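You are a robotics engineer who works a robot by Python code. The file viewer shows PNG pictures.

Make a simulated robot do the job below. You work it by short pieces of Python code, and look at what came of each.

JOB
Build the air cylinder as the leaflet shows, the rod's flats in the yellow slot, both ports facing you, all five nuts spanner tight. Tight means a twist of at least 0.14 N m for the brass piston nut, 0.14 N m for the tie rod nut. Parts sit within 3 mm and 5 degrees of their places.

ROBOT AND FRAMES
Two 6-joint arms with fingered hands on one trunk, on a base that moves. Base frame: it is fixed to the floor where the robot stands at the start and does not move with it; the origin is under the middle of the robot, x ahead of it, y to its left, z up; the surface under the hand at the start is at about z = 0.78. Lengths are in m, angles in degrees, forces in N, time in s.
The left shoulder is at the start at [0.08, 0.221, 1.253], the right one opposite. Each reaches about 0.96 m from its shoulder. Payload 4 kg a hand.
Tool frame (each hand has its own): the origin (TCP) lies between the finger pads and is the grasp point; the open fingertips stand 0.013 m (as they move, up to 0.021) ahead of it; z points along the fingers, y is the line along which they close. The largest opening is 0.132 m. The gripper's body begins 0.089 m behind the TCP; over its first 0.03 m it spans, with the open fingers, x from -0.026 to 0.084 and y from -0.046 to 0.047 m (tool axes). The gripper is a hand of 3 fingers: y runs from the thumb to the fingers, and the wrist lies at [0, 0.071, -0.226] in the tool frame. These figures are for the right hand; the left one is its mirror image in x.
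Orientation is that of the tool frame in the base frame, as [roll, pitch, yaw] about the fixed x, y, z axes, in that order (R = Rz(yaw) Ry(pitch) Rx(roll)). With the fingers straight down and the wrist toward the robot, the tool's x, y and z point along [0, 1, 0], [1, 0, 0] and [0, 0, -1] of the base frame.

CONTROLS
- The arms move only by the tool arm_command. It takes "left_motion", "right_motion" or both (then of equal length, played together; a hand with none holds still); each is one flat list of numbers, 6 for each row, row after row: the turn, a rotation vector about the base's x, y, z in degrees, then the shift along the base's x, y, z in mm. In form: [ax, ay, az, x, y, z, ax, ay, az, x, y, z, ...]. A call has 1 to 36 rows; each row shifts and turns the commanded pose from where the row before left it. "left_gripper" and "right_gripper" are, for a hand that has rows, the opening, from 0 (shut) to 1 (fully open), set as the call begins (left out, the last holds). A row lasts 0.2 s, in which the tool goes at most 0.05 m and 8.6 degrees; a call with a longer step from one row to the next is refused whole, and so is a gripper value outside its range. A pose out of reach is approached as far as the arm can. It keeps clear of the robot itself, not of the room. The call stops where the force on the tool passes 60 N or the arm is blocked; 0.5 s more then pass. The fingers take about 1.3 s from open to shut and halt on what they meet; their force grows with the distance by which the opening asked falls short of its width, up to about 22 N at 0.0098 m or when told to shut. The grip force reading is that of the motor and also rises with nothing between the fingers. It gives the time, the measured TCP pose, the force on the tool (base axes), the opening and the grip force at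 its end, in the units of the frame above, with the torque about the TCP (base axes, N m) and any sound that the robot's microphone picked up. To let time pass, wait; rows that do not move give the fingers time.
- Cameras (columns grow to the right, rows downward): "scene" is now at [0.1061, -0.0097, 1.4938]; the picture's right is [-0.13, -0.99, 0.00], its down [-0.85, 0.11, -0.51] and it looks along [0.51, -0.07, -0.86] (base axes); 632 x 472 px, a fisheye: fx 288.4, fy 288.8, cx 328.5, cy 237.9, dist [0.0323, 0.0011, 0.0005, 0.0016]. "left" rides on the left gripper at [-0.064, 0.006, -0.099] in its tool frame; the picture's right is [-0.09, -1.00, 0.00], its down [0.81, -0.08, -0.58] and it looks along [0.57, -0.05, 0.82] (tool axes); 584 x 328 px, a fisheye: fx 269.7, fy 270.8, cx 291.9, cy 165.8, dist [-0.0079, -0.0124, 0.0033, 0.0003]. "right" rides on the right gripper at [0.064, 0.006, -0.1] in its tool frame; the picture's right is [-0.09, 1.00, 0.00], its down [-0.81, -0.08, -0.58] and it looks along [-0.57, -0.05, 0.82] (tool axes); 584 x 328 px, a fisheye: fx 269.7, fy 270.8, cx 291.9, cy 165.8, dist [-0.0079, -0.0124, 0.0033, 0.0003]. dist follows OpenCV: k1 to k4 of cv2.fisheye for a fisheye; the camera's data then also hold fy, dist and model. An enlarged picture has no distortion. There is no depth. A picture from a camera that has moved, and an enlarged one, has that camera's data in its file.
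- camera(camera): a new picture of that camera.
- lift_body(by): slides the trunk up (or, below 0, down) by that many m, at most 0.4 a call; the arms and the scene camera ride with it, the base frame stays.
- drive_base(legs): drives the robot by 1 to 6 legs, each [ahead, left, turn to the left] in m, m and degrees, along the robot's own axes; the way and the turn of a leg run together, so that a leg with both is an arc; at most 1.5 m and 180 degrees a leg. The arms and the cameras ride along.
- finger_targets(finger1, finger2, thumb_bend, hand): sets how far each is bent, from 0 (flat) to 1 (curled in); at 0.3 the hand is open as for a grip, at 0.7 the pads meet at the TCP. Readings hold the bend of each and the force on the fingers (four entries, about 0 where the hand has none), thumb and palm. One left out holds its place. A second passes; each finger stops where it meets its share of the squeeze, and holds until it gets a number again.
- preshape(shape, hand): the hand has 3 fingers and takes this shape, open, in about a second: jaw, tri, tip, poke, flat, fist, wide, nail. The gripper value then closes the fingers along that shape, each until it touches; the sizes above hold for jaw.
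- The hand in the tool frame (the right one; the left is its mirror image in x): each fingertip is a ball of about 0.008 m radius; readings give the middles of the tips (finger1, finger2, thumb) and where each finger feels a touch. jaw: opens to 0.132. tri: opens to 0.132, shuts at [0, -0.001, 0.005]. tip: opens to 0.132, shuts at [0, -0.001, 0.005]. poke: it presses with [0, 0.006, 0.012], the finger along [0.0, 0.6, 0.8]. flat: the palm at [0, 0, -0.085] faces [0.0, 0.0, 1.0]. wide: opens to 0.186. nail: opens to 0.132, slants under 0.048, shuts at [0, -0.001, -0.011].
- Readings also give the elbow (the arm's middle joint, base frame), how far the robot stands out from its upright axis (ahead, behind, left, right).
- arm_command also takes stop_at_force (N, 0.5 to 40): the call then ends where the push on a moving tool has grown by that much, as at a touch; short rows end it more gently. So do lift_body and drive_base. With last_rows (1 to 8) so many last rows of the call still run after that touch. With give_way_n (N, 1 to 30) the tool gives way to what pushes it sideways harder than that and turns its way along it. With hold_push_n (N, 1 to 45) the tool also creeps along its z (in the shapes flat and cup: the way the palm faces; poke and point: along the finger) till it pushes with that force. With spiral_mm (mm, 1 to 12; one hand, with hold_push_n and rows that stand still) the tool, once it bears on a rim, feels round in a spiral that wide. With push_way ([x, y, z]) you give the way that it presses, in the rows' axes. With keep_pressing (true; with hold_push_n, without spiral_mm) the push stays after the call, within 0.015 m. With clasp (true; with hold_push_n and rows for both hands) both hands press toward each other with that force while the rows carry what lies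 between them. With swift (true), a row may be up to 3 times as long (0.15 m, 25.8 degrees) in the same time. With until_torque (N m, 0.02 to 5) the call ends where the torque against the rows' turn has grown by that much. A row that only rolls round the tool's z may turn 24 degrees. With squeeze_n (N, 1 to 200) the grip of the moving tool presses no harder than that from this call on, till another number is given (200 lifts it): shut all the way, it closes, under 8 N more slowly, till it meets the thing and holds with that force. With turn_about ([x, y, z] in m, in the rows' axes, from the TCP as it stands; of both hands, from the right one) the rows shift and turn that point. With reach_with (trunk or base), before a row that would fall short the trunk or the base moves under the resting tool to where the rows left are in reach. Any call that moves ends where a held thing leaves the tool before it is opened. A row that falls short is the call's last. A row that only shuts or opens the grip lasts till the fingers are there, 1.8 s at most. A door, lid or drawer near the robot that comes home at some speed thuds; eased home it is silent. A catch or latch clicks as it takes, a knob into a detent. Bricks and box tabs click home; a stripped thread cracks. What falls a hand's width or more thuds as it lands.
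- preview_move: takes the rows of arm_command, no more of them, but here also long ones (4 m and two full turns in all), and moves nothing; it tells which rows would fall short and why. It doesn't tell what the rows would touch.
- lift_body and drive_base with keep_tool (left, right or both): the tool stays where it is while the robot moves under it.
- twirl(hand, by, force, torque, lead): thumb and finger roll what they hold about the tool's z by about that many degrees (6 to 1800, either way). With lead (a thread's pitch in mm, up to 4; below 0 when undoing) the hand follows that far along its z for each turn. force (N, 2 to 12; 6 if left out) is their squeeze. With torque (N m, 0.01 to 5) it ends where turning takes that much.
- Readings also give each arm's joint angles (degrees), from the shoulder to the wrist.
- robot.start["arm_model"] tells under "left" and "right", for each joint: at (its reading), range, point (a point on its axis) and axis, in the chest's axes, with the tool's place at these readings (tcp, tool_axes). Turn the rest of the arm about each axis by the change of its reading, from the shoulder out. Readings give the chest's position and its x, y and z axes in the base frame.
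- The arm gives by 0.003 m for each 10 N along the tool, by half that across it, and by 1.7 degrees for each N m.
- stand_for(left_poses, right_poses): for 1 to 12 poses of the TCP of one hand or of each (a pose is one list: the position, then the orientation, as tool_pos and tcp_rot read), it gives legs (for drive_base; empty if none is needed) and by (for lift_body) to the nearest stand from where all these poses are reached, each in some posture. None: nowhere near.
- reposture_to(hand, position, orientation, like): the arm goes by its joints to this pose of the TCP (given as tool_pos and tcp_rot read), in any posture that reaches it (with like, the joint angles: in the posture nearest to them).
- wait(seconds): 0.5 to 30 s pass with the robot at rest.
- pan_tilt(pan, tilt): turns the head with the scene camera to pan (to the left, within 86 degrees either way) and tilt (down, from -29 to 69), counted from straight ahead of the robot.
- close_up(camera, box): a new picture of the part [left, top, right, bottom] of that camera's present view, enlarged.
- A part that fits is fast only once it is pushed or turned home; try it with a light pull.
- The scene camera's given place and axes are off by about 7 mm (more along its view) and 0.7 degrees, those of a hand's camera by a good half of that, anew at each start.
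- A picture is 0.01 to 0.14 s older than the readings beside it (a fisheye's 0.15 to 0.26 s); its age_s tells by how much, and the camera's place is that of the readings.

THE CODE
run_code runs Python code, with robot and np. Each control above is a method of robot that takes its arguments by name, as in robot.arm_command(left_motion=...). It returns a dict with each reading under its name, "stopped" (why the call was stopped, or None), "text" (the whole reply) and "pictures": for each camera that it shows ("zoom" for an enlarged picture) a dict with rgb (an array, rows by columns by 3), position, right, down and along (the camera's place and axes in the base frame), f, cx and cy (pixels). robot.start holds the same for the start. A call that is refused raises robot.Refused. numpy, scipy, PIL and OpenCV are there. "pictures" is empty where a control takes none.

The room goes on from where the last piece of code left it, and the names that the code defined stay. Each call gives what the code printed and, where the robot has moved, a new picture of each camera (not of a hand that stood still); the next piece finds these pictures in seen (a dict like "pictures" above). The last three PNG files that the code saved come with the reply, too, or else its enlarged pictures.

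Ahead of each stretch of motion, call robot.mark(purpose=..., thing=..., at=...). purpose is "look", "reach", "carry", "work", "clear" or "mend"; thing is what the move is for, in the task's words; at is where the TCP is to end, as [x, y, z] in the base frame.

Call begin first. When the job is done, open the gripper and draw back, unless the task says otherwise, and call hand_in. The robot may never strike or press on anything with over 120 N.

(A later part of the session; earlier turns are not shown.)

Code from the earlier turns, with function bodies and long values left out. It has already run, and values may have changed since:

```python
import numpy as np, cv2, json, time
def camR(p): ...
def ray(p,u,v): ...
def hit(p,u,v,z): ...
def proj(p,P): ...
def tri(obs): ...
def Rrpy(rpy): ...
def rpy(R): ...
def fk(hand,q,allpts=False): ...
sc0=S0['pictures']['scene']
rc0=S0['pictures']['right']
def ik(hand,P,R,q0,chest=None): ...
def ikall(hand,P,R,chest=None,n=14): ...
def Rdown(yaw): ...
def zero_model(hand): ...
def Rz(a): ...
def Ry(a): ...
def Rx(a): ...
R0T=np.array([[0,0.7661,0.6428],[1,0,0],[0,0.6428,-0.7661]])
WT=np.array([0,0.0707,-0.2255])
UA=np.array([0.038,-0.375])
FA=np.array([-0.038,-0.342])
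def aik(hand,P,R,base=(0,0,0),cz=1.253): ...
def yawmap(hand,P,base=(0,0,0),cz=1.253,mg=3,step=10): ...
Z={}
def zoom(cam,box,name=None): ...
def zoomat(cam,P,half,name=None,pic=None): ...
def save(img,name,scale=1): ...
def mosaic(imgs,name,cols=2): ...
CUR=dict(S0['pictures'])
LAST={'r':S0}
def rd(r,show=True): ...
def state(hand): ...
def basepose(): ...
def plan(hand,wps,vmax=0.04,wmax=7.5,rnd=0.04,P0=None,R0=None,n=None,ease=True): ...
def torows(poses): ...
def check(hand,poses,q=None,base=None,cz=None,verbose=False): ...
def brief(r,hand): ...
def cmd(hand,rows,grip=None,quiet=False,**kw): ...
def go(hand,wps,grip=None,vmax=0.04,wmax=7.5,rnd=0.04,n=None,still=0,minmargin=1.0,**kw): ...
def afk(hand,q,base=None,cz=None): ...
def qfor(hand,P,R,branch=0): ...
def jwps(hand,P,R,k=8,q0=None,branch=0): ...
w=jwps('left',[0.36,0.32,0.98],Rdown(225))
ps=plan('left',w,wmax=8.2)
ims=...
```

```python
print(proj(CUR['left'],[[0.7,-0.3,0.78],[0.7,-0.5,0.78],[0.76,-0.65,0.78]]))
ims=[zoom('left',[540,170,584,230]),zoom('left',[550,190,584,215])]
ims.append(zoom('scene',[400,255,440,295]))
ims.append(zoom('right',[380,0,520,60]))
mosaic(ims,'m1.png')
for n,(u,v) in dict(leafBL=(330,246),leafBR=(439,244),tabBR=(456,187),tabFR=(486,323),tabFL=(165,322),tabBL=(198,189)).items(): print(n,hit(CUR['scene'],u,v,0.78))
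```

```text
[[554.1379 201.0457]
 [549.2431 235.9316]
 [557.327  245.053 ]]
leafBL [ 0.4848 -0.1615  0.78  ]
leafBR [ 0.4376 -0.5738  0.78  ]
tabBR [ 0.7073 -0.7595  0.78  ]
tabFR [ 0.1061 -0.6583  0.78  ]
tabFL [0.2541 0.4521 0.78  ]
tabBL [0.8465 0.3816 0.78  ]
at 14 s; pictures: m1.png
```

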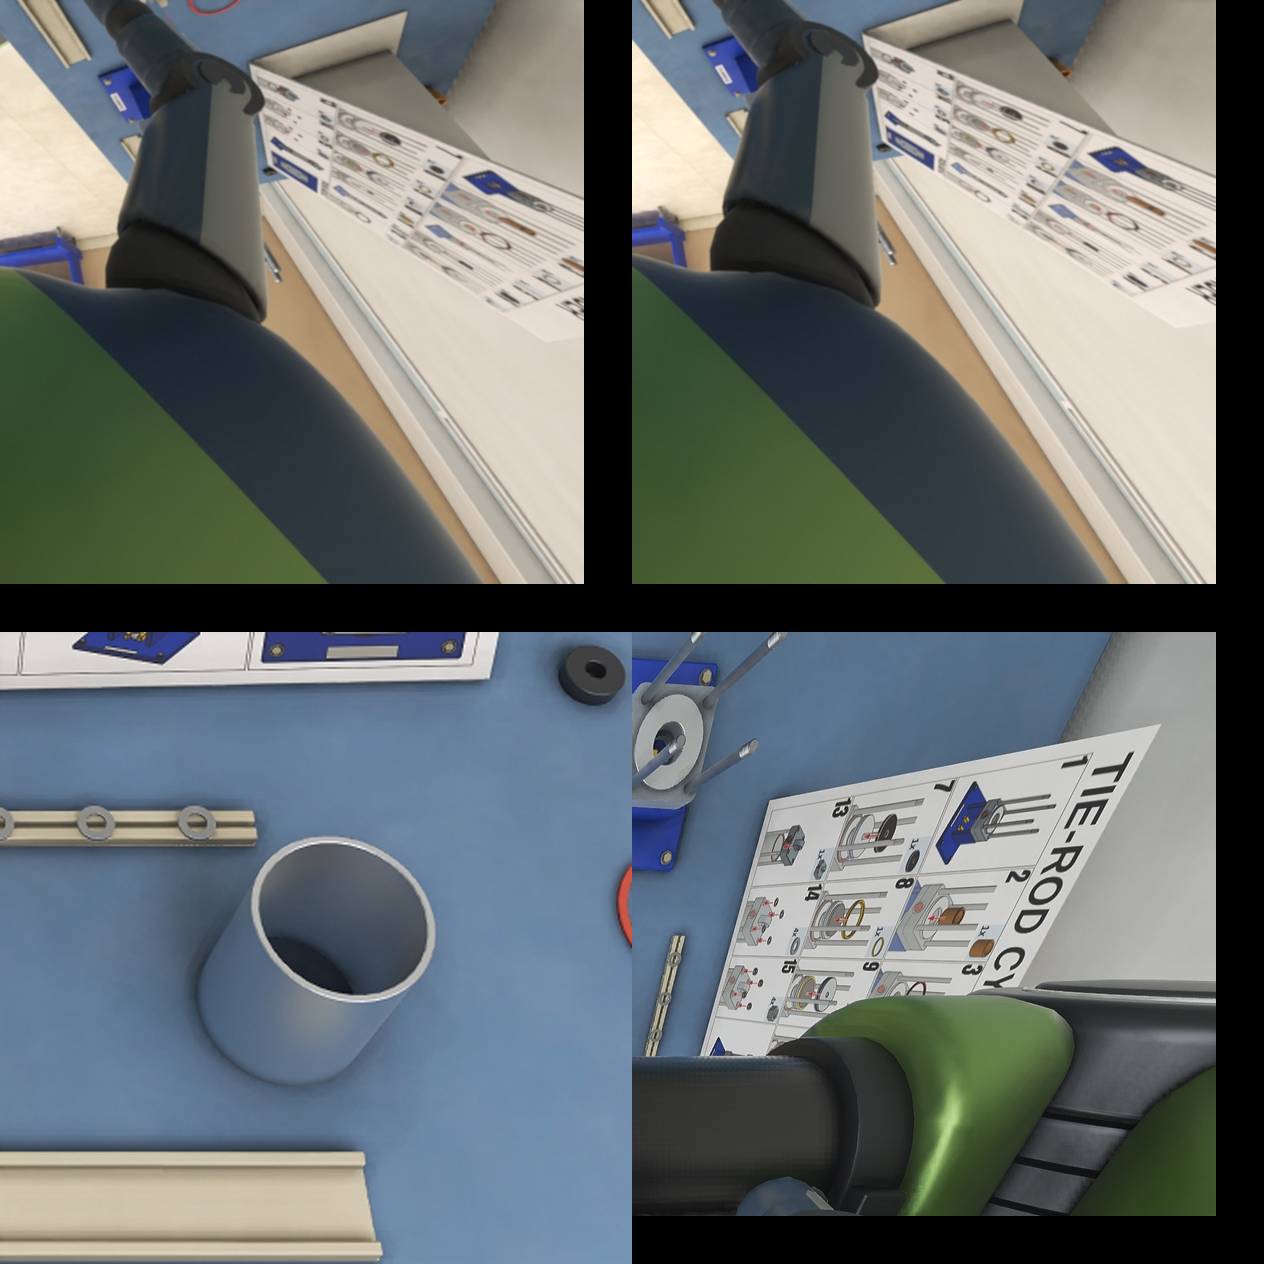

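```python
e=zoom('left',[556,190,576,205],'l3_bush'); save(e,'m1.png',2)
print(e['f'],e['cx'],e['cy'])
e2=zoom('left',[550,190,584,215],'l3_leaf')
print('bush',hit(e2,431,72,0.79),hit(e2,431,72,0.78))
print('stand base corners',hit(e2,232,36,0.78),hit(e2,392,-3,0.78))
# leaflet top corners
print(tri([(Z['s1_leafL'],96,42),(Z['s2_leafL'],48,52),(sc0,366.5,141)]))
print('wall', [hit(CUR['scene'],u,v,0.78) for u,v in [(230,188),(320,186.5),(450,186.5)]])
```

```text
1780.1 -2760.8 -64.1
bush [ 0.7255 -0.4706  0.79  ] [ 0.7367 -0.4993  0.78  ]
stand base corners [ 0.4943 -0.1761  0.78  ] [ 0.683  -0.2275  0.78  ]
(array([ 0.6414, -0.1759,  1.0331]), array([0.0009, 0.0015, 0.0013]))
wall [array([0.8241, 0.2283, 0.78  ]), array([ 0.7715, -0.1583,  0.78  ]), array([ 0.7124, -0.7303,  0.78  ])]
at 14 s; pictures: m1.png
```

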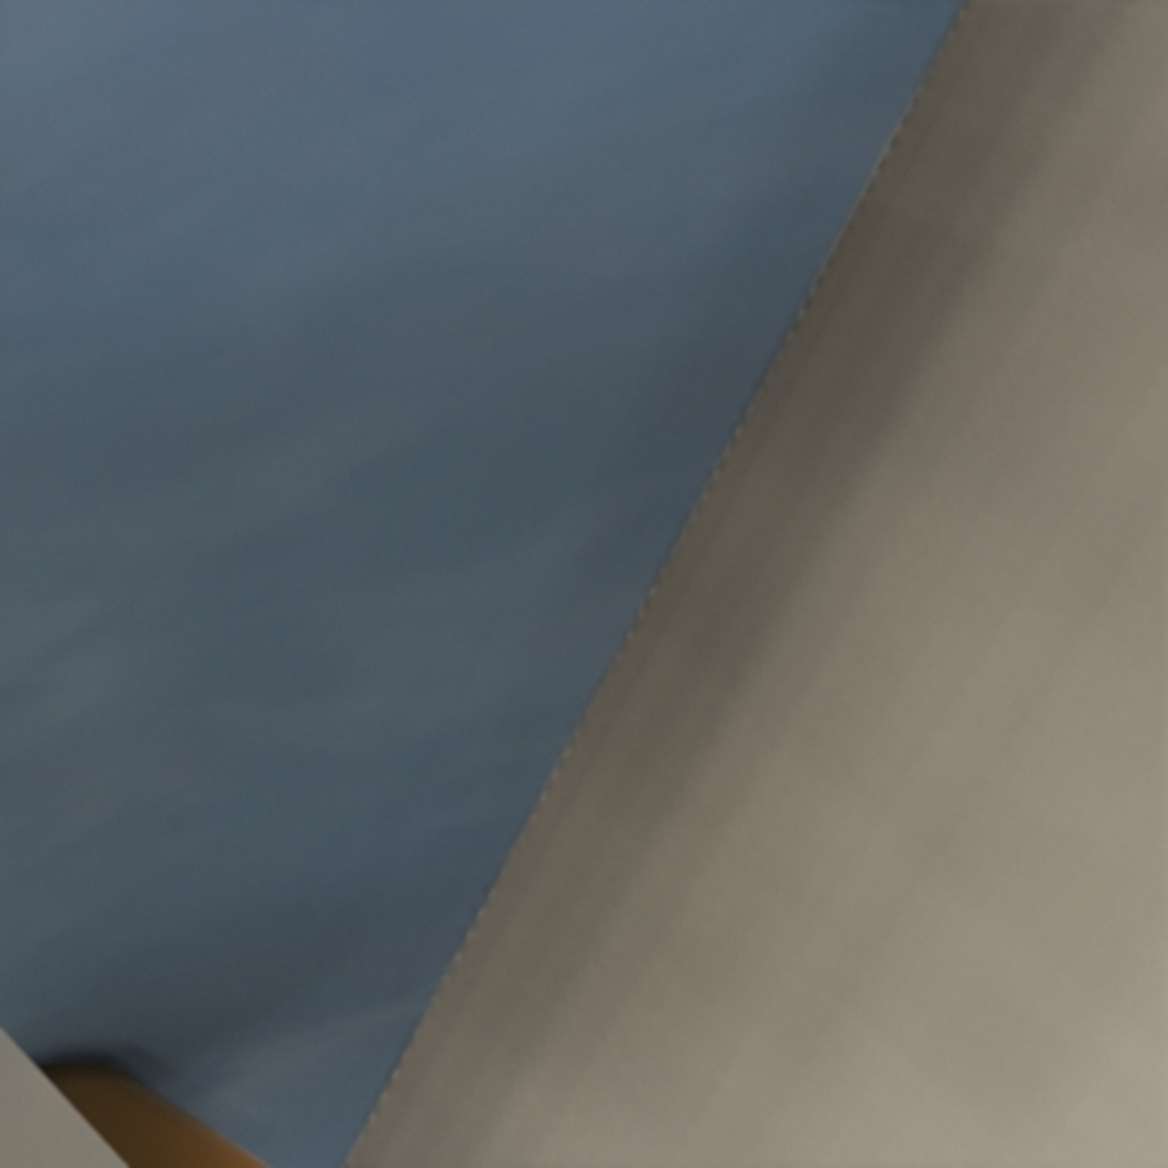

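```python
a=zoom('scene',[380,300,500,400],'s3_legR'); b=zoom('scene',[160,300,290,400],'s3_legL')
c=zoom('scene',[270,350,400,440],'s3_base'); d=zoom('left',[130,100,330,300],'l3_col')
mosaic([a,b,c,d],'m1.png')
```

```text
at 14 s; pictures: m1.png
```

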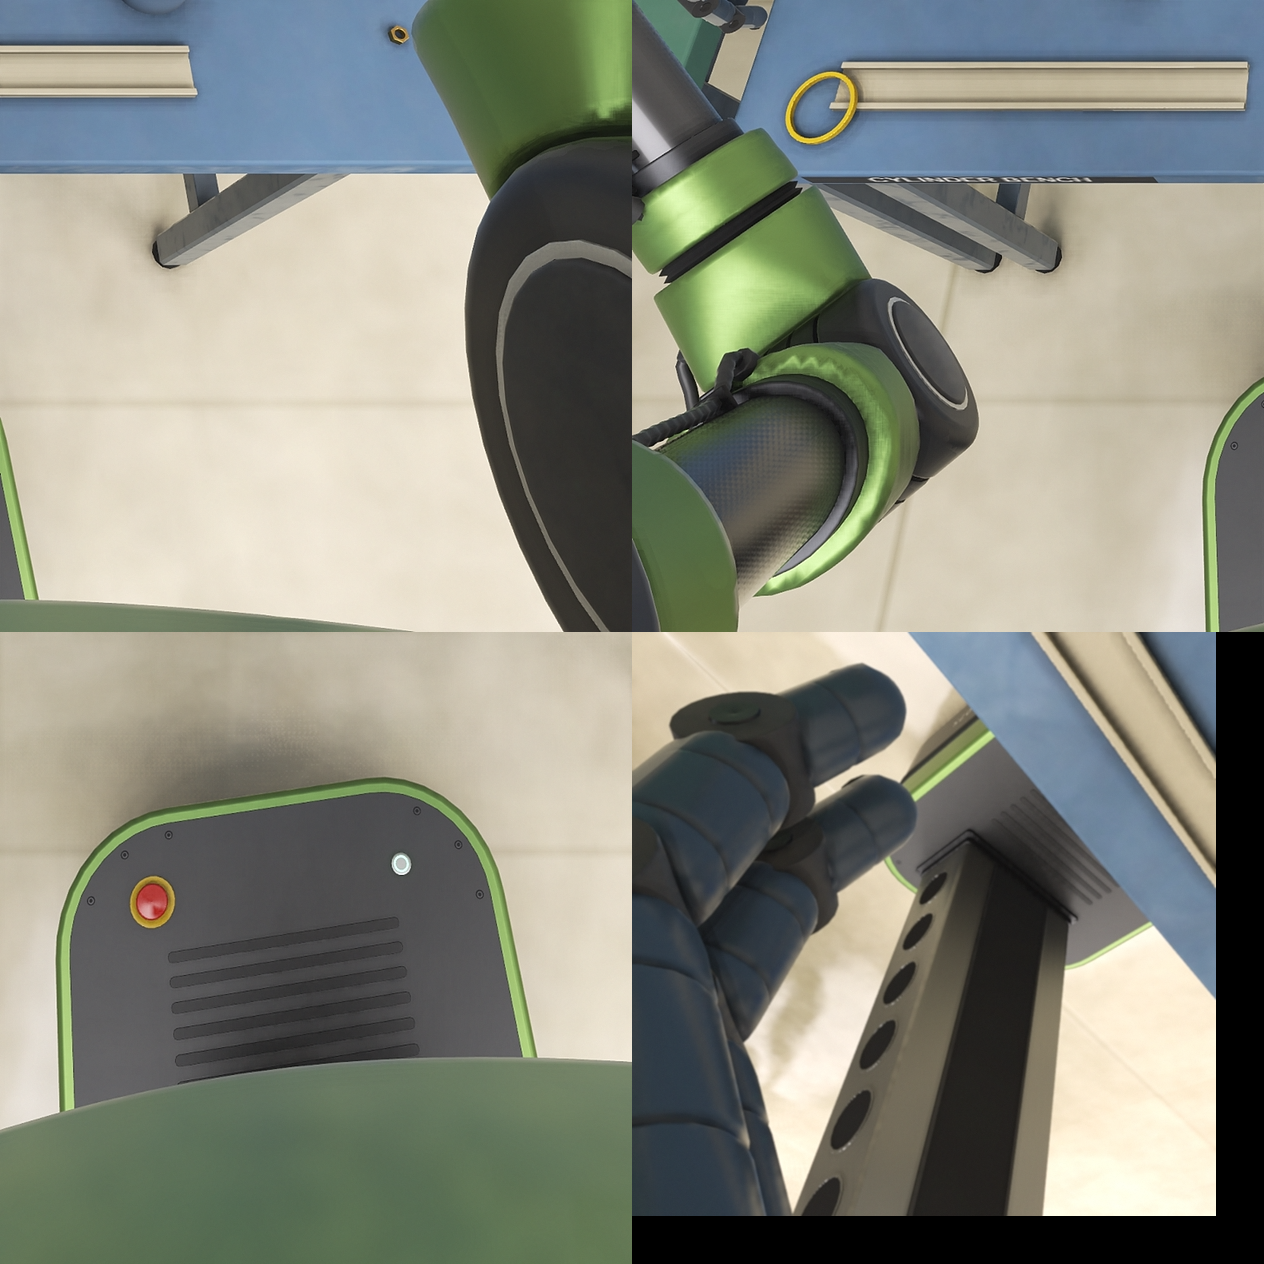

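```python
print('legR',hit(Z['s3_legR'],168,255,0.0),'legL',hit(Z['s3_legL'],416,258,0.0))
for zb in [0.2,0.3]:
    print('base corners',[hit(Z['s3_base'],u,v,zb)-np.array([-0.1255,-0.0809,0]) for u,v in [(270,160),(57,340),(520,340)]])
a=zoom('scene',[395,150,459,214],'s3_leafTR'); save(a,'m1.png')
# leaflet corners
zs=Z['s2_leafR']
print(hit(Z['s2_leafL'],48,52,1.033))
print('top edge',hit(zs,200,50,1.033),hit(zs,440,48,1.033))
```

```text
legR [ 0.1656 -0.6469  0.    ] legL [0.3086 0.4098 0.    ]
base corners [array([ 0.2296, -0.0102,  0.2   ]), array([0.0872, 0.2378, 0.2   ]), array([ 0.0221, -0.254 ,  0.2   ])]
base corners [array([ 0.2211, -0.01  ,  0.3   ]), array([0.0882, 0.2213, 0.3   ]), array([ 0.0275, -0.2375,  0.3   ])]
[ 0.6396 -0.1763  1.033 ]
top edge [ 0.6138 -0.437   1.033 ] [ 0.6027 -0.5293  1.033 ]
at 14 s; pictures: m1.png
```

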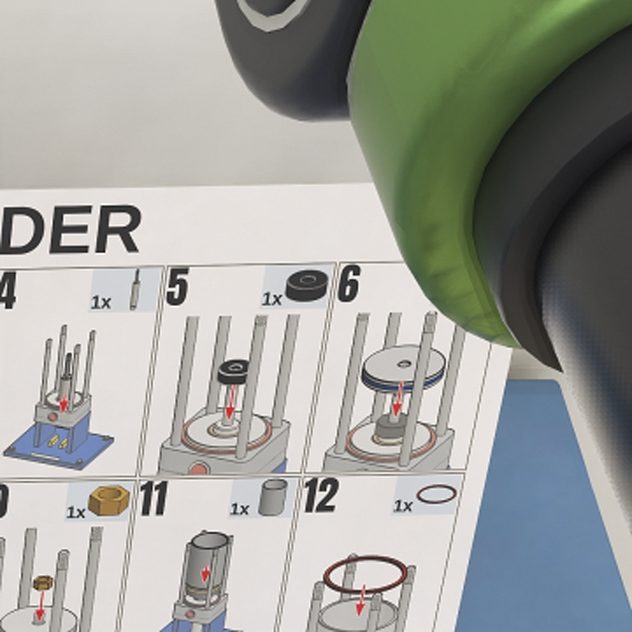

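```python
save(rc0,'m1.png',2)
a=zoom('right',[300,120,420,240],'r3_wall'); b=zoom('scene',[460,225,510,275],'s3_wall')
c=zoom('scene',[150,220,210,280],'s3_wallL')
mosaic([a,b,c],'m2.png')
for zb in [0.2,0.3]: print('column',[hit(Z['l3_col'],u,v,zb)-np.array([-0.1255,-0.0809,0]) for u,v in [(338,208),(435,290),(290,240)]])
```

```text
column [array([-0.1126,  0.0968,  0.2   ]), array([-0.1175, -0.1616,  0.2   ]), array([-0.2356,  0.1029,  0.2   ])]
column [array([-0.0403,  0.1367,  0.3   ]), array([-0.0446, -0.0924,  0.3   ]), array([-0.1493,  0.1421,  0.3   ])]
at 14 s; pictures: m1.png, m2.png
```

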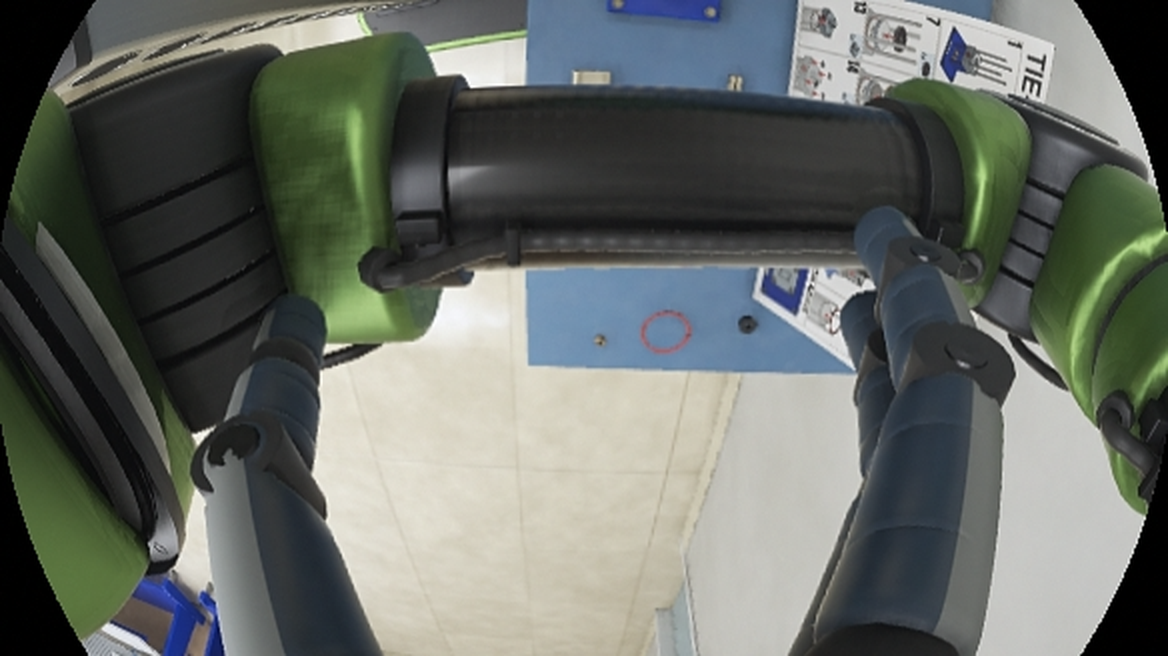

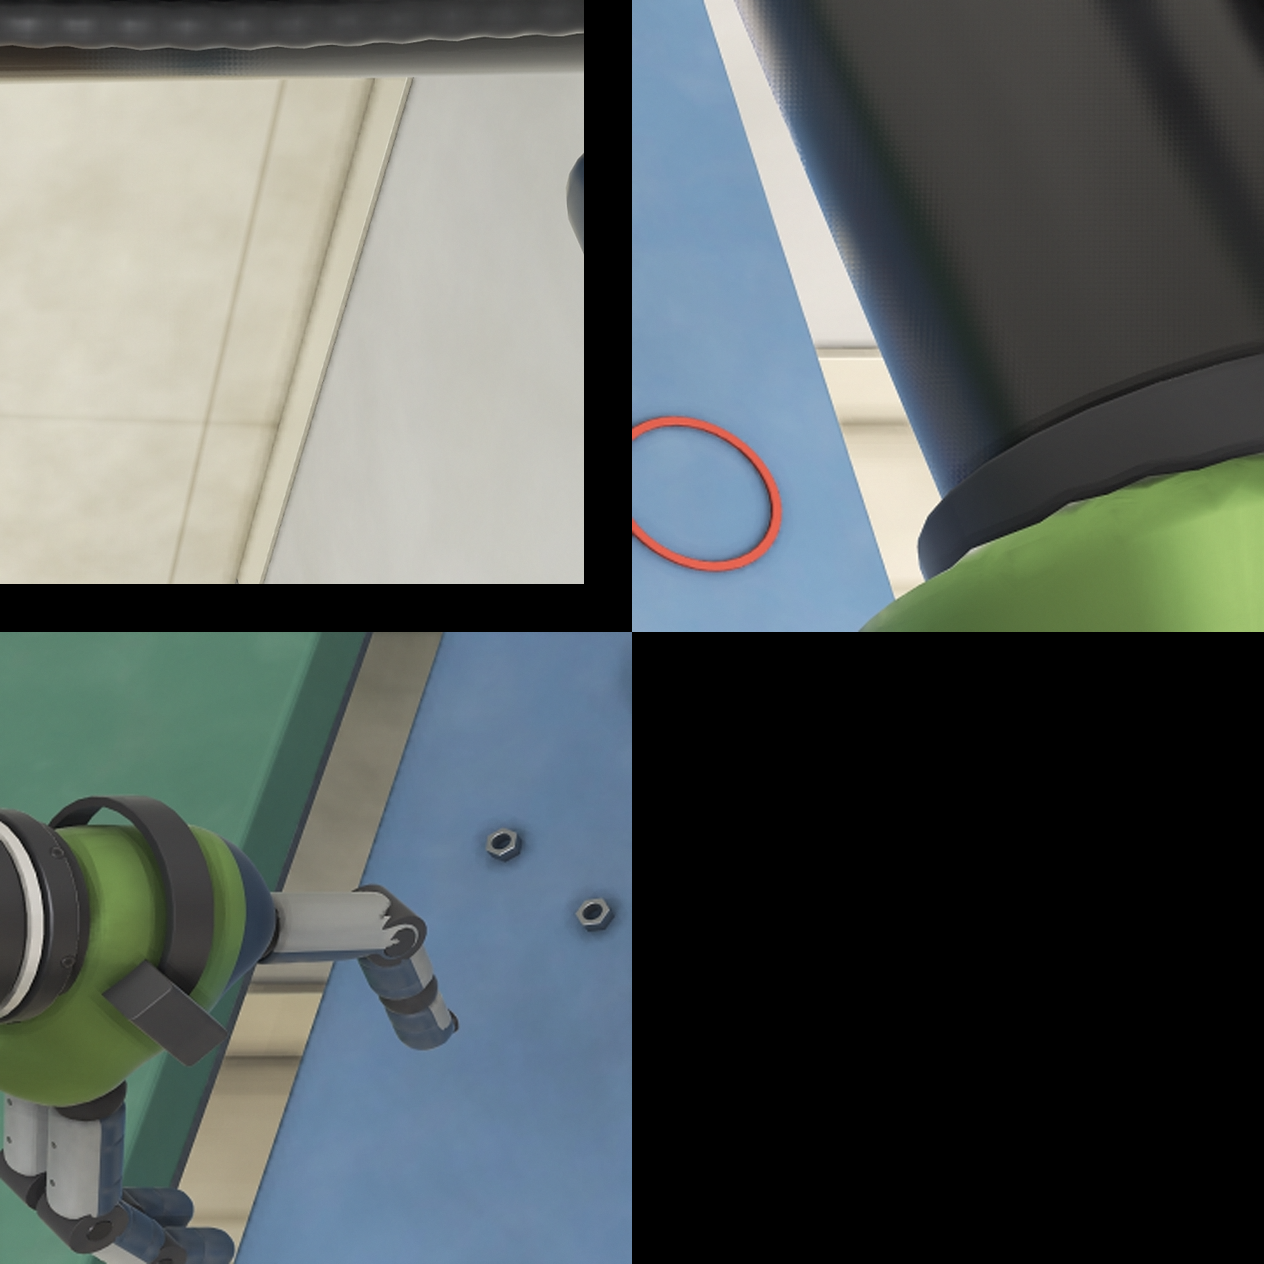

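```python
TH=-7.5
def toT(P): P=np.array(P,float); return Rz(-TH)@P
def frT(P): P=np.array(P,float); return Rz(TH)@P
print('wall foot',[toT(hit(Z['r3_wall'],u,v,0)) for u,v in [(374,80),(238,580)]],toT(hit(Z['s3_wall'],230,422,0)),toT(hit(Z['s3_wallL'],262,425,0)))
print('back edge',[toT(hit(CUR['scene'],u,v,0.78)) for u,v in [(230,188),(320,186.5),(450,186.5)]])
print('front edge',[toT(hit(CUR['scene'],u,v,0.78)) for u,v in [(165,322),(486,323)]])
print('leaf top',toT([0.6396,-0.1763,1.033]),toT([0.6027,-0.5293,1.033]),'bottom',toT([0.4848,-0.1615,0.78]),toT([0.4376,-0.5738,0.78]))
print('stand base',toT([0.4943,-0.1761,0.78]),toT([0.683,-0.2275,0.78]))
z=Z['s0_fix']; 
r=Z['s1_leafL']
print('bush',toT([0.7255,-0.4706,0.79]))
print('stand base from start picture',toT(hit(sc0,358.5,196.5,0.782)),toT(hit(sc0,362,246.5,0.782)))
```

```text
wall foot [array([ 0.8108, -1.0727,  0.    ]), array([ 0.8077, -2.2808,  0.    ])] [ 0.8015 -1.1517  0.    ] [0.7978 1.0135 0.    ]
back edge [array([0.7872, 0.3339, 0.78  ]), array([ 0.7855, -0.0562,  0.78  ]), array([ 0.8016, -0.6311,  0.78  ])]
front edge [array([0.1929, 0.4814, 0.78  ]), array([ 0.1911, -0.6388,  0.78  ])]
leaf top [ 0.6571 -0.0913  1.033 ] [ 0.6666 -0.4461  1.033 ] bottom [ 0.5017 -0.0968  0.78  ] [ 0.5088 -0.5118  0.78  ]
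stand base [ 0.5131 -0.1101  0.78  ] [ 0.7069 -0.1364  0.78  ]
bush [ 0.7807 -0.3719  0.79  ]
stand base from start picture [ 0.6869 -0.0919  0.782 ] [ 0.505  -0.0914  0.782 ]
at 14 s; pictures: none, as the robot has not moved
```

```python
def RT(yaw,tilt=0,side=0):
    # bench-frame orientation: fingers down with yaw; tilt>0: fingertips lean away from the robot; side>0: fingertips lean to +y'
    return Rz(TH)@Ry(-tilt)@Rx(side)@Rdown(yaw)
Pl=frT([0.69,-0.48,1.12]); Rl=RT(0,35)
q1,m=qfor('right',Pl,Rl); print(Pl,rpy(Rl),q1,m)
q0=np.array(LAST['r']['right_joint angles'])
for s in np.linspace(0,1,11):
    P,R,E,W=afk('right',q0+(q1-q0)*s)
    tips=[toT(P+R@np.array(t)) for t in [(0,0.08,0.013),(0,-0.08,0.013),(0.084,0,-0.1)]]
    print(round(s,1),'tcp',toT(P),'elbow',toT(E),'wrist',toT(W),'maxx',round(max(t[0] for t in tips),3),'minz',round(min(t[2] for t in tips),3))
```

```text
[ 0.6214 -0.566   1.12  ] [180.  -35.   -7.5] [ 30.8864  44.7191   0.      67.5509  50.1995 -95.7797  66.6069] 19.220262206570794
0.0 tcp [ 0.1473 -0.3045  1.5032] elbow [ 0.3653 -0.2895  1.4184] wrist [ 0.2169 -0.2952  1.7288] maxx 0.227 minz 1.49
0.1 tcp [ 0.0987 -0.3427  1.5691] elbow [ 0.363  -0.3062  1.3957] wrist [ 0.2704 -0.3057  1.7271] maxx 0.162 minz 1.518
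0.2 tcp [ 0.1003 -0.3792  1.67  ] elbow [ 0.3585 -0.3227  1.3732] wrist [ 0.3248 -0.321   1.7157] maxx 0.167 minz 1.596
0.3 tcp [ 0.1672 -0.414   1.7725] elbow [ 0.352  -0.3386  1.3511] wrist [ 0.3779 -0.3411  1.6942] maxx 0.225 minz 1.696
0.4 tcp [ 0.2938 -0.4481  1.8392] elbow [ 0.3435 -0.3538  1.3292] wrist [ 0.4276 -0.3657  1.6627] maxx 0.314 minz 1.778
0.5 tcp [ 0.4554 -0.4807  1.8409] elbow [ 0.3331 -0.3681  1.3079] wrist [ 0.4721 -0.3941  1.6216] maxx 0.503 minz 1.779
0.6 tcp [ 0.6151 -0.508   1.766 ] elbow [ 0.3209 -0.3812  1.287 ] wrist [ 0.5094 -0.4253  1.5715] maxx 0.676 minz 1.735
0.7 tcp [ 0.7356 -0.5242  1.6248] elbow [ 0.3071 -0.3931  1.2667] wrist [ 0.5379 -0.458   1.5135] maxx 0.795 minz 1.63
0.8 tcp [ 0.7904 -0.5243  1.4457] elbow [ 0.2917 -0.4035  1.2472] wrist [ 0.5565 -0.4909  1.4487] maxx 0.836 minz 1.434
0.9 tcp [ 0.7716 -0.5076  1.2661] elbow [ 0.2749 -0.4123  1.2283] wrist [ 0.5642 -0.5224  1.3786] maxx 0.798 minz 1.249
1.0 tcp [ 0.69 -0.48  1.12] elbow [ 0.257  -0.4194  1.2103] wrist [ 0.5607 -0.5507  1.3047] maxx 0.701 minz 1.109
at 14 s; pictures: none, as the robot has not moved
```

```python
def jsim(hand,q0,q1,n=11):
    P0=afk(hand,q0)[0];P1=afk(hand,q1)[0];d=(P1-P0)/np.linalg.norm(P1-P0)
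    for s in np.linspace(0,1,n):
        P,R,E,W=afk(hand,q0+(q1-q0)*s)
        tips=[toT(P+R@np.array(t)) for t in [(0,0.08,0.013),(0,-0.08,0.013),(0.084,0,-0.1)]]
        print(round(s,1),'tcp',toT(P),'wrist',toT(W),'maxx',round(max(t[0] for t in tips),3),'minz',round(min(t[2] for t in tips),3),'dev',round(np.linalg.norm(np.cross(P-P0,d)),3))
Pm=frT([0.54,-0.50,1.16]); Rm=RT(0,40)
q1,m=qfor('right',Pm,Rm); print(Pm,rpy(Rm),q1,m)
jsim('right',q0,q1)
```

```text
[ 0.4701 -0.5662  1.16  ] [180.  -40.   -7.5] [  40.8703   27.0799    0.      104.6604   59.4716 -110.3448   74.9112] 4.655204181913504
0.0 tcp [ 0.1473 -0.3045  1.5032] wrist [ 0.2169 -0.2952  1.7288] maxx 0.227 minz 1.49 dev 0.0
0.1 tcp [ 0.0869 -0.3495  1.5534] wrist [ 0.2573 -0.3102  1.7124] maxx 0.15 minz 1.503 dev 0.07
0.2 tcp [ 0.072  -0.3904  1.6424] wrist [ 0.2955 -0.3302  1.69  ] maxx 0.138 minz 1.57 dev 0.144
0.3 tcp [ 0.1186 -0.4272  1.7382] wrist [ 0.3302 -0.3546  1.6619] maxx 0.175 minz 1.663 dev 0.237
0.4 tcp [ 0.2231 -0.4612  1.804 ] wrist [ 0.3602 -0.3828  1.6282] maxx 0.24 minz 1.738 dev 0.339
0.5 tcp [ 0.3626 -0.4928  1.8108] wrist [ 0.3844 -0.4139  1.5891] maxx 0.404 minz 1.743 dev 0.419
0.6 tcp [ 0.5021 -0.5191  1.7467] wrist [ 0.4019 -0.4469  1.5452] maxx 0.557 minz 1.71 dev 0.448
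0.7 tcp [ 0.606  -0.5348  1.6204] wrist [ 0.412  -0.4804  1.4969] maxx 0.66 minz 1.624 dev 0.409
0.8 tcp [ 0.6492 -0.5356  1.4584] wrist [ 0.4143 -0.5132  1.4449] maxx 0.693 minz 1.452 dev 0.306
0.9 tcp [ 0.6239 -0.5218  1.2949] wrist [ 0.4086 -0.5438  1.3899] maxx 0.651 minz 1.282 dev 0.159
1.0 tcp [ 0.54 -0.5   1.16] wrist [ 0.3951 -0.5707  1.3327] maxx 0.548 minz 1.15 dev 0.0
at 14 s; pictures: none, as the robot has not moved
```

```python
Pm=frT([0.56,-0.50,1.15]); Rm=RT(0,40)
q1,m=qfor('right',Pm,Rm); print(q1,m)
robot.mark(purpose='reach',thing='bush behind the leaflet',at=[float(x) for x in Pm])
try:
    r=rd(robot.reposture_to(hand='right',position=[float(x) for x in Pm],orientation=[float(x) for x in rpy(Rm)],like=[float(x) for x in q1])); brief(r,'right')
except robot.Refused as ex: print('refused',ex)
```

```text
[  39.6142   28.3532    0.      100.4521   57.9602 -108.0013   72.7827] 6.998732480326879
refused it found no way there; nothing moved
at 14 s; pictures: scene
```

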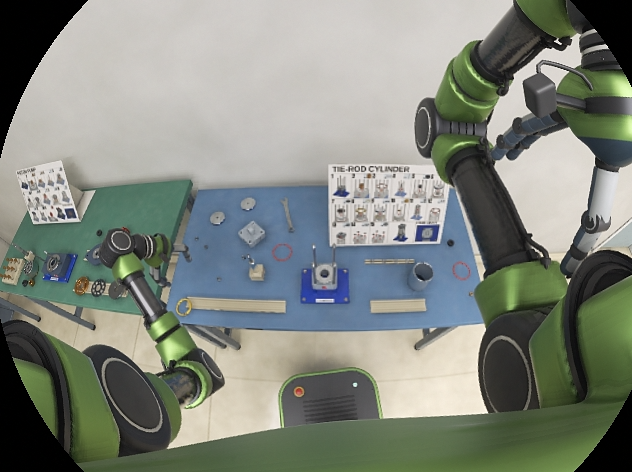

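```python
def dev(hand,q0,q1,n=21):
    P0=afk(hand,q0)[0];P1=afk(hand,q1)[0];L=np.linalg.norm(P1-P0);d=(P1-P0)/L; m=0; mx=0
    for s in np.linspace(0,1,n):
        P,R,E,W=afk(hand,q0+(q1-q0)*s); t=np.clip((P-P0)@d,0,L)
        m=max(m,np.linalg.norm(P-P0-t*d)); mx=max(mx,max(toT(P+R@np.array(t))[0] for t in [(0,0.08,0.013),(0,-0.08,0.013),(0.084,0,-0.1)]))
    return round(m,3),round(mx,3),toT(P1)
for q2,q4,q6 in [(50,110,-20),(40,110,-20),(30,110,-20),(60,125,-20),(40,125,-20),(20,125,-20),(70,110,-20),(20,120,-30)]:
    qm=np.array([22,q2,0,q4,15,q6,10.]); print(qm,dev('right',q0,qm))
# try the same as rows along the joints
qe=qfor('right',Pl,Rl)[0]
qa=np.array([20,45,0,112,3.5,0,-2.9])
def jpoly(hand,qs,k=6):
    out=[]
    for a,b in zip(qs[:-1],qs[1:]):
        for s in np.linspace(0,1,k+1)[1:]: out.append(afk(hand,a+(b-a)*s)[:2])
    return out
qb=np.array([24,38,0,100,3.5,-30,-2.9])
w=jpoly('right',[q0,qa,qb,qe])
for P,R in w: print(toT(P),round(max(toT(P+R@np.array(t))[0] for t in [(0,0.08,0.013),(0,-0.08,0.013),(0.084,0,-0.1)]),3))
```

```text
[ 22.  50.   0. 110.  15. -20.  10.] (np.float64(0.211), np.float64(0.588), array([ 0.5086, -0.4563,  1.7696]))
[ 22.  40.   0. 110.  15. -20.  10.] (np.float64(0.217), np.float64(0.635), array([ 0.5544, -0.4681,  1.6709]))
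[ 22.  30.   0. 110.  15. -20.  10.] (np.float64(0.22), np.float64(0.663), array([ 0.5829, -0.4755,  1.5655]))
[ 22.  60.   0. 125.  15. -20.  10.] (np.float64(0.175), np.float64(0.368), array([ 0.3015, -0.4027,  1.8737]))
[ 22.  40.   0. 125.  15. -20.  10.] (np.float64(0.191), np.float64(0.5), array([ 0.4227, -0.4341,  1.7366]))
[ 22.  20.   0. 125.  15. -20.  10.] (np.float64(0.192), np.float64(0.572), array([ 0.4912, -0.4518,  1.5648]))
[ 22.  70.   0. 110.  15. -20.  10.] (np.float64(0.188), np.float64(0.441), array([ 0.3713, -0.4208,  1.9351]))
[ 22.  20.   0. 120.  15. -30.  10.] (np.float64(0.222), np.float64(0.636), array([ 0.5591, -0.4584,  1.5049]))
[ 0.098  -0.3134  1.5424] 0.163
[ 0.0836 -0.3184  1.6113] 0.164
[ 0.1161 -0.325   1.6889] 0.219
[ 0.1956 -0.3393  1.7513] 0.299
[ 0.3109 -0.3657  1.776 ] 0.394
[ 0.4412 -0.4049  1.748 ] 0.512
[ 0.484  -0.4192  1.7297] 0.559
[ 0.5251 -0.4342  1.7059] 0.603
[ 0.564  -0.4496  1.6767] 0.643
[ 0.5998 -0.4651  1.6425] 0.678
[ 0.6321 -0.4806  1.6036] 0.708
[ 0.6603 -0.4957  1.5605] 0.732
[ 0.7089 -0.5313  1.4911] 0.775
[ 0.7441 -0.5508  1.4091] 0.798
[ 0.7608 -0.5526  1.3223] 0.801
[ 0.7568 -0.5382  1.2398] 0.783
[ 0.7322 -0.5118  1.1703] 0.748
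[ 0.69 -0.48  1.12] 0.701
at 14 s; pictures: none, as the robot has not moved
```

```python
qm=np.array([24,20,0,126,15,-16,10.]); print(dev('right',q0,qm))
P,R,_,_=afk('right',qm)
robot.mark(purpose='reach',thing='bush behind the leaflet',at=[float(x) for x in Pl])
try:
    r=rd(robot.reposture_to(hand='right',position=[float(x) for x in P],orientation=[float(x) for x in rpy(R)],like=[float(x) for x in qm])); brief(r,'right')
    qn=np.array(r['right_joint angles'])
    qb=np.array([33,26,0,106,42,-85,55.])
    w=jpoly('right',[qn,qb,qe],5)
    for P,R in w: print(toT(P),round(max(toT(P+R@np.array(t))[0] for t in [(0,0.08,0.013),(0,-0.08,0.013),(0.084,0,-0.1)]),3))
    ps=plan('right',w,wmax=8.2,vmax=0.048); print(len(ps),check('right',ps))
    print(robot.preview_move(right_motion=torows(ps))['text'])
except robot.Refused as ex: print('refused',ex)
```

```text
(np.float64(0.182), np.float64(0.545), array([ 0.4637, -0.4671,  1.5789]))
refused it found no way there; nothing moved
at 14 s; pictures: scene
```

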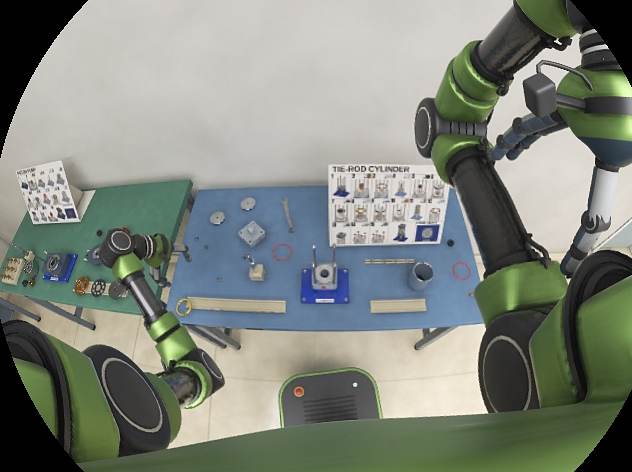

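```python
qa=np.array([18,32,0,122,3.5,10,-2.9]); qa2=np.array([22,24,0,118,3.5,-20,-2.9]); qb=np.array([33,26,0,106,40,-85,52.])
w=jpoly('right',[q0,qa],8)+jpoly('right',[qa,qa2],3)+jpoly('right',[qa2,qb,qe],5)
for P,R in w: print(toT(P),round(max(toT(P+R@np.array(t))[0] for t in [(0,0.08,0.013),(0,-0.08,0.013),(0.084,0,-0.1)]),3))
ps=plan('right',w,wmax=8.4,vmax=0.049,rnd=0.02); print(len(ps),check('right',ps,verbose=True))
print(robot.preview_move(right_motion=torows(ps)[:36*6])['text'])
```

```text
[ 0.1109 -0.311   1.5172] 0.182
[ 0.0883 -0.3151  1.5485] 0.147
[ 0.0854 -0.3183  1.5907] 0.17
[ 0.1054 -0.3222  1.6356] 0.206
[ 0.1483 -0.3289  1.6744] 0.254
[ 0.2112 -0.34    1.6987] 0.309
[ 0.288  -0.3563  1.7014] 0.369
[ 0.3709 -0.3777  1.6776] 0.438
[ 0.4314 -0.3974  1.6532] 0.506
[ 0.4881 -0.4189  1.6143] 0.567
[ 0.5375 -0.4414  1.5617] 0.615
[ 0.5846 -0.4869  1.5105] 0.66
[ 0.6219 -0.5181  1.4447] 0.688
[ 0.6444 -0.5331  1.3703] 0.698
[ 0.6486 -0.5325  1.2946] 0.689
[ 0.6329 -0.52    1.2251] 0.66
[ 0.6532 -0.516   1.1978] 0.675
[ 0.6689 -0.5097  1.1734] 0.686
[ 0.6802 -0.5015  1.1521] 0.694
[ 0.6872 -0.4915  1.1342] 0.697
[ 0.69 -0.48  1.12] 0.701
[ 0.111 -0.32   1.5  ] [  5.  79.   0. 132.   3. 109.  -3.] 6
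[ 0.102 -0.321  1.504] [  5.  78.   0. 132.   3. 106.  -3.] 9
[ 0.084 -0.322  1.511] [  6.  76.   0. 131.   3. 101.  -3.] 14
[ 0.068 -0.323  1.519] [  7.  73.   0. 131.   4.  95.  -3.] 16
[ 0.058 -0.323  1.532] [  8.  71.   0. 130.   4.  90.  -3.] 17
[ 0.049 -0.324  1.545] [  8.  68.   0. 130.   4.  85.  -3.] 17
[ 0.045 -0.325  1.562] [  9.  66.   0. 129.   4.  80.  -3.] 18
[ 0.044 -0.326  1.58 ] [ 10.  63.   0. 129.   4.  75.  -3.] 18
[ 0.046 -0.328  1.598] [ 10.  61.   0. 128.   4.  70.  -3.] 19
[ 0.054 -0.33   1.617] [ 11.  58.   0. 127.   4.  65.  -3.] 20
[ 0.063 -0.333  1.635] [ 12.  56.   0. 127.   4.  59.  -3.] 20
[ 0.08  -0.338  1.652] [ 12.  53.   0. 126.   4.  55.  -3.] 21
[ 0.097 -0.344  1.668] [ 13.  51.   0. 126.   4.  49.  -3.] 21
[ 0.12  -0.35   1.681] [ 14.  48.   0. 125.   4.  44.  -3.] 22
[ 0.145 -0.359  1.691] [ 14.  46.   0. 125.   4.  39.  -3.] 22
[ 0.173 -0.367  1.699] [ 15.  43.   0. 124.   4.  34.  -3.] 23
[ 0.204 -0.378  1.7  ] [ 16.  40.   0. 124.   4.  29.  -3.] 23
[ 0.235 -0.389  1.701] [ 16.  38.   0. 123.   4.  23.  -3.] 24
[ 0.268 -0.402  1.693] [ 17.  35.   0. 123.   4.  18.  -3.] 24
[ 0.301 -0.416  1.683] [ 18.  33.   0. 122.   4.  13.  -3.] 25
[ 0.335 -0.431  1.671] [ 18.  31.   0. 122.   4.   7.  -3.] 25
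[ 0.368 -0.447  1.656] [ 19.  30.   0. 121.   4.   1.  -3.] 26
[ 0.4   -0.463  1.635] [ 20.  28.   0. 120.   3.  -4.  -3.] 27
[ 0.431 -0.48   1.611] [ 21.  26.   0. 119.   3. -10.  -3.] 28
[ 0.458 -0.497  1.581] [ 22.  25.   0. 119.   4. -16.  -3.] 28
[ 0.482 -0.516  1.554] [ 22.  24.   0. 118.   4. -22.  -1.] 29
[ 0.497 -0.535  1.535] [ 23.  24.   0. 117.   6. -27.   4.] 30
[ 0.512 -0.553  1.516] [ 24.  24.   0. 116.  10. -32.   7.] 31
[ 0.525 -0.568  1.493] [ 25.  24.   0. 115.  12. -36.  11.] 32
[ 0.537 -0.582  1.469] [ 25.  24.   0. 114.  15. -41.  15.] 33
[ 0.549 -0.594  1.444] [ 26.  25.   0. 113.  18. -46.  19.] 34
[ 0.557 -0.602  1.416] [ 27.  25.   0. 113.  20. -51.  24.] 34
[ 0.564 -0.608  1.388] [ 28.  25.   0. 112.  23. -56.  28.] 35
[ 0.57  -0.613  1.359] [ 29.  25.   0. 111.  26. -61.  32.] 36
[ 0.572 -0.613  1.33 ] [ 30.  25.   0. 110.  29. -66.  36.] 37
[ 0.573 -0.612  1.301] [ 31.  25.   0. 109.  32. -71.  40.] 38
[ 0.569 -0.608  1.273] [ 31.  26.   0. 108.  35. -76.  45.] 39
[ 0.564 -0.602  1.245] [ 32.  26.   0. 107.  38. -82.  49.] 33
[ 0.566 -0.598  1.217] [ 33.  27.   0. 104.  41. -86.  53.] 29
[ 0.586 -0.595  1.19 ] [ 32.  31.   0.  96.  43. -88.  56.] 27
[ 0.601 -0.59   1.165] [ 32.  35.   0.  88.  45. -90.  59.] 25
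[ 0.612 -0.582  1.145] [ 32.  39.   0.  80.  47. -92.  62.] 23
[ 0.619 -0.572  1.127] [ 31.  43.   0.  72.  49. -95.  65.] 20
[ 0.621 -0.566  1.12 ] [ 31.  45.   0.  68.  50. -96.  67.] 19
44 (np.float64(5.8), np.float64(8.1), array([ 31.,  45.,   0.,  68.,  50., -96.,  67.]))
right hand would fall short: row 1, 2, 3, 4, 5, 6, 7, 26, 27 (row 1: the arm would meet the robot's body; short by 0.01 m and 4.0 degrees; another posture of the arm reaches the last pose; with reach_with the robot looks for a place from which the rows are in reach)
right fingertips at the last pose, as now bent (base frame): [[0.546, -0.665, 1.321], [0.538, -0.674, 1.3], [0.602, -0.554, 1.238]]
at 14 s; pictures: scene
```

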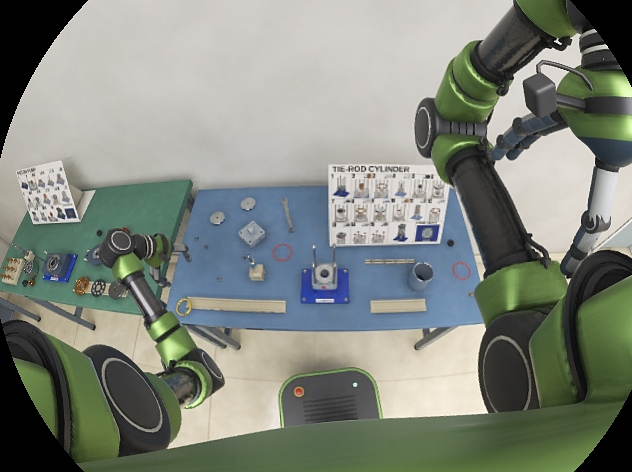

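```python
qa0=np.array([10,72,0,116,3.5,88,-2.9]); qa=np.array([19,42,0,113,3.5,30,-2.9])
w=jpoly('right',[q0,qa0],3)+jpoly('right',[qa0,qa],5)
ps=plan('right',w,wmax=8.4,vmax=0.049,rnd=0.06); print(len(ps),check('right',ps,verbose=True))
pv=robot.preview_move(right_motion=torows(ps))['text']; print(pv)
print(dev('right',qa,qb),dev('right',qa,np.array([30,26,0,110,30,-65,35])))
```

```text
[ 0.111 -0.32   1.5  ] [  5.  79.   0. 132.   3. 109.  -3.] 6
[ 0.106 -0.321  1.508] [  5.  78.   0. 131.   3. 107.  -3.] 8
[ 0.098 -0.324  1.525] [  7.  77.   0. 128.   3. 103.  -3.] 12
[ 0.093 -0.326  1.542] [  7.  76.   0. 125.   4.  99.  -3.] 16
[ 0.091 -0.329  1.56 ] [  8.  75.   0. 122.   4.  96.  -3.] 19
[ 0.093 -0.332  1.58 ] [  9.  73.   0. 119.   4.  92.  -3.] 23
[ 0.097 -0.335  1.598] [ 10.  72.   0. 116.   4.  88.  -3.] 27
[ 0.099 -0.338  1.614] [ 11.  70.   0. 115.   4.  84.  -3.] 31
[ 0.101 -0.341  1.628] [ 12.  67.   0. 115.   4.  79.  -3.] 32
[ 0.107 -0.344  1.642] [ 12.  64.   0. 115.   4.  73.  -3.] 32
[ 0.117 -0.349  1.656] [ 13.  62.   0. 115.   4.  68.  -3.] 32
[ 0.129 -0.355  1.669] [ 14.  59.   0. 114.   4.  63.  -3.] 33
[ 0.145 -0.361  1.68 ] [ 15.  56.   0. 114.   4.  58.  -3.] 33
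[ 0.164 -0.369  1.69 ] [ 15.  54.   0. 114.   4.  53.  -3.] 33
[ 0.186 -0.378  1.697] [ 16.  51.   0. 114.   4.  48.  -3.] 33
[ 0.21  -0.389  1.702] [ 17.  48.   0. 113.   4.  43.  -3.] 34
[ 0.236 -0.401  1.703] [ 18.  46.   0. 113.   4.  38.  -3.] 34
[ 0.264 -0.414  1.701] [ 19.  43.   0. 113.   4.  33.  -3.] 34
[ 0.278 -0.42   1.7  ] [ 19.  42.   0. 113.   4.  30.  -3.] 34
19 (np.float64(5.8), np.float64(5.2), array([ 19.,  42.,   0., 113.,   4.,  30.,  -3.]))
right hand would fall short: row 1, 2, 3, 4 (row 1: the arm would meet the robot's body; short by 0.01 m and 4.0 degrees; another posture of the arm reaches the last pose; with reach_with the robot looks for a place from which the rows are in reach)
right fingertips at the last pose, as now bent (base frame): [[0.228, -0.391, 1.653], [0.22, -0.413, 1.653], [0.324, -0.439, 1.758]]
(np.float64(0.178), np.float64(0.715), array([ 0.6329, -0.52  ,  1.2251])) (np.float64(0.12), np.float64(0.704), array([ 0.6482, -0.5353,  1.3459]))
at 14 s; pictures: scene
```

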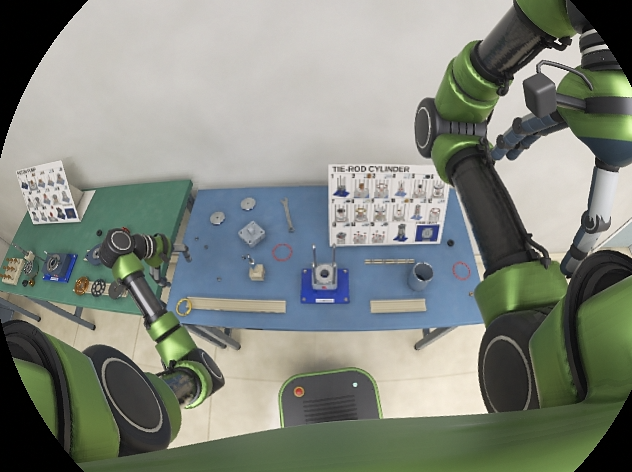

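```python
for qa0 in [np.array([10,76,0,112,3.5,98,-2.9]),np.array([10,72,0,112,3.5,98,-2.9]),np.array([12,76,0,110,3.5,92,-2.9]),np.array([12,79,0,108,3.5,88,-2.9])]:
    qa=np.array([19,45,0,108,3.5,30,-2.9])
    w=jpoly('right',[q0,qa0],3)+jpoly('right',[qa0,qa],5)
    ps=plan('right',w,wmax=8.4,vmax=0.049,rnd=0.06)
    print(qa0,len(ps),[np.round(p,3).tolist() for p,r in ps[:6]],robot.preview_move(right_motion=torows(ps))['text'].split('\n')[0][:200])
```

```text
[ 10.   76.    0.  112.    3.5  98.   -2.9] 19 [[0.111, -0.32, 1.5], [0.109, -0.322, 1.512], [0.109, -0.326, 1.534], [0.112, -0.33, 1.555], [0.118, -0.335, 1.576], [0.122, -0.339, 1.594]] right hand would fall short: row 1, 2 (row 1: the arm would meet the robot's body; short by 0.012 m and 4.0 degrees; another posture of the arm reaches the last pose; with reach_with the robot looks f
[ 10.   72.    0.  112.    3.5  98.   -2.9] 19 [[0.111, -0.32, 1.5], [0.11, -0.322, 1.509], [0.11, -0.326, 1.527], [0.114, -0.33, 1.543], [0.122, -0.334, 1.56], [0.129, -0.339, 1.576]] right hand would fall short: row 1, 2 (row 1: the arm would meet the robot's body; short by 0.009 m and 4.0 degrees; another posture of the arm reaches the last pose; with reach_with the robot looks f
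[ 12.   76.    0.  110.    3.5  92.   -2.9] 19 [[0.111, -0.32, 1.5], [0.108, -0.322, 1.511], [0.103, -0.326, 1.533], [0.102, -0.33, 1.556], [0.105, -0.335, 1.579], [0.111, -0.34, 1.602]] right hand would fall short: row 1, 2, 3 (row 1: the arm would meet the robot's body; short by 0.012 m and 4.0 degrees; another posture of the arm reaches the last pose; with reach_with the robot look
[ 12.   79.    0.  108.    3.5  88.   -2.9] 19 [[0.111, -0.32, 1.5], [0.107, -0.322, 1.513], [0.1, -0.326, 1.538], [0.096, -0.329, 1.564], [0.096, -0.333, 1.591], [0.1, -0.337, 1.618]] right hand would fall short: row 1, 2, 3, 4 (row 1: the arm would meet the robot's body; short by 0.013 m and 4.0 degrees; another posture of the arm reaches the last pose; with reach_with the robot l
at 14 s; pictures: scene
```

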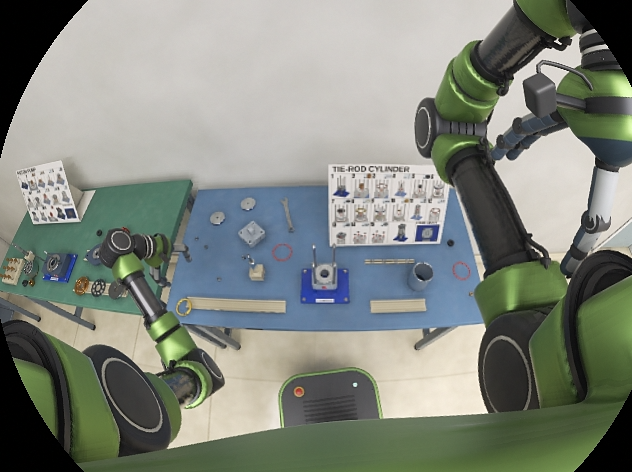

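```python
p0,r0=state('right')
for d in [(0.02,0,0.03),(0.03,-0.005,0.02),(0.0,0,0.04),(0.04,-0.01,0.04)]:
    pa=p0+np.array(d); qa0=min(aik('right',pa,r0,*basepose()),key=lambda t:np.abs(t[0]-q0).max())[0]
    qa=np.array([19,45,0,106,3.5,30,-2.9]); qa1=np.array([11,72,0,110,3.5,90,-2.9])
    w=[(pa,r0)]+jpoly('right',[qa0,qa1],3)+jpoly('right',[qa1,qa],5)
    ps=plan('right',w,wmax=8.4,vmax=0.049,rnd=0.02)
    print(d,np.round(qa0),len(ps),check('right',ps)[:2],robot.preview_move(right_motion=torows(ps))['text'].split('\n')[0][:120])
```

```text
(0.02, 0, 0.03) [  5.  82.   0. 126.   3. 112.  -2.] 20 (np.float64(3.8), np.float64(5.5)) every row is in reach
(0.03, -0.005, 0.02) [  5.  80.   0. 126.   4. 114.  -3.] 20 (np.float64(2.5), np.float64(5.5)) every row is in reach
(0.0, 0, 0.04) [  5.  85.   0. 126.   3. 109.  -3.] 20 (np.float64(5.8), np.float64(5.6)) right hand would fall short: row 1, 2, 3 (row 1: the arm would meet the robot's body; short by 0.022 m and 0.0 degrees; 
(0.04, -0.01, 0.04) [  6.  82.   0. 122.   5. 116.  -3.] 20 (np.float64(1.0), np.float64(7.6)) every row is in reach
at 14 s; pictures: scene
```

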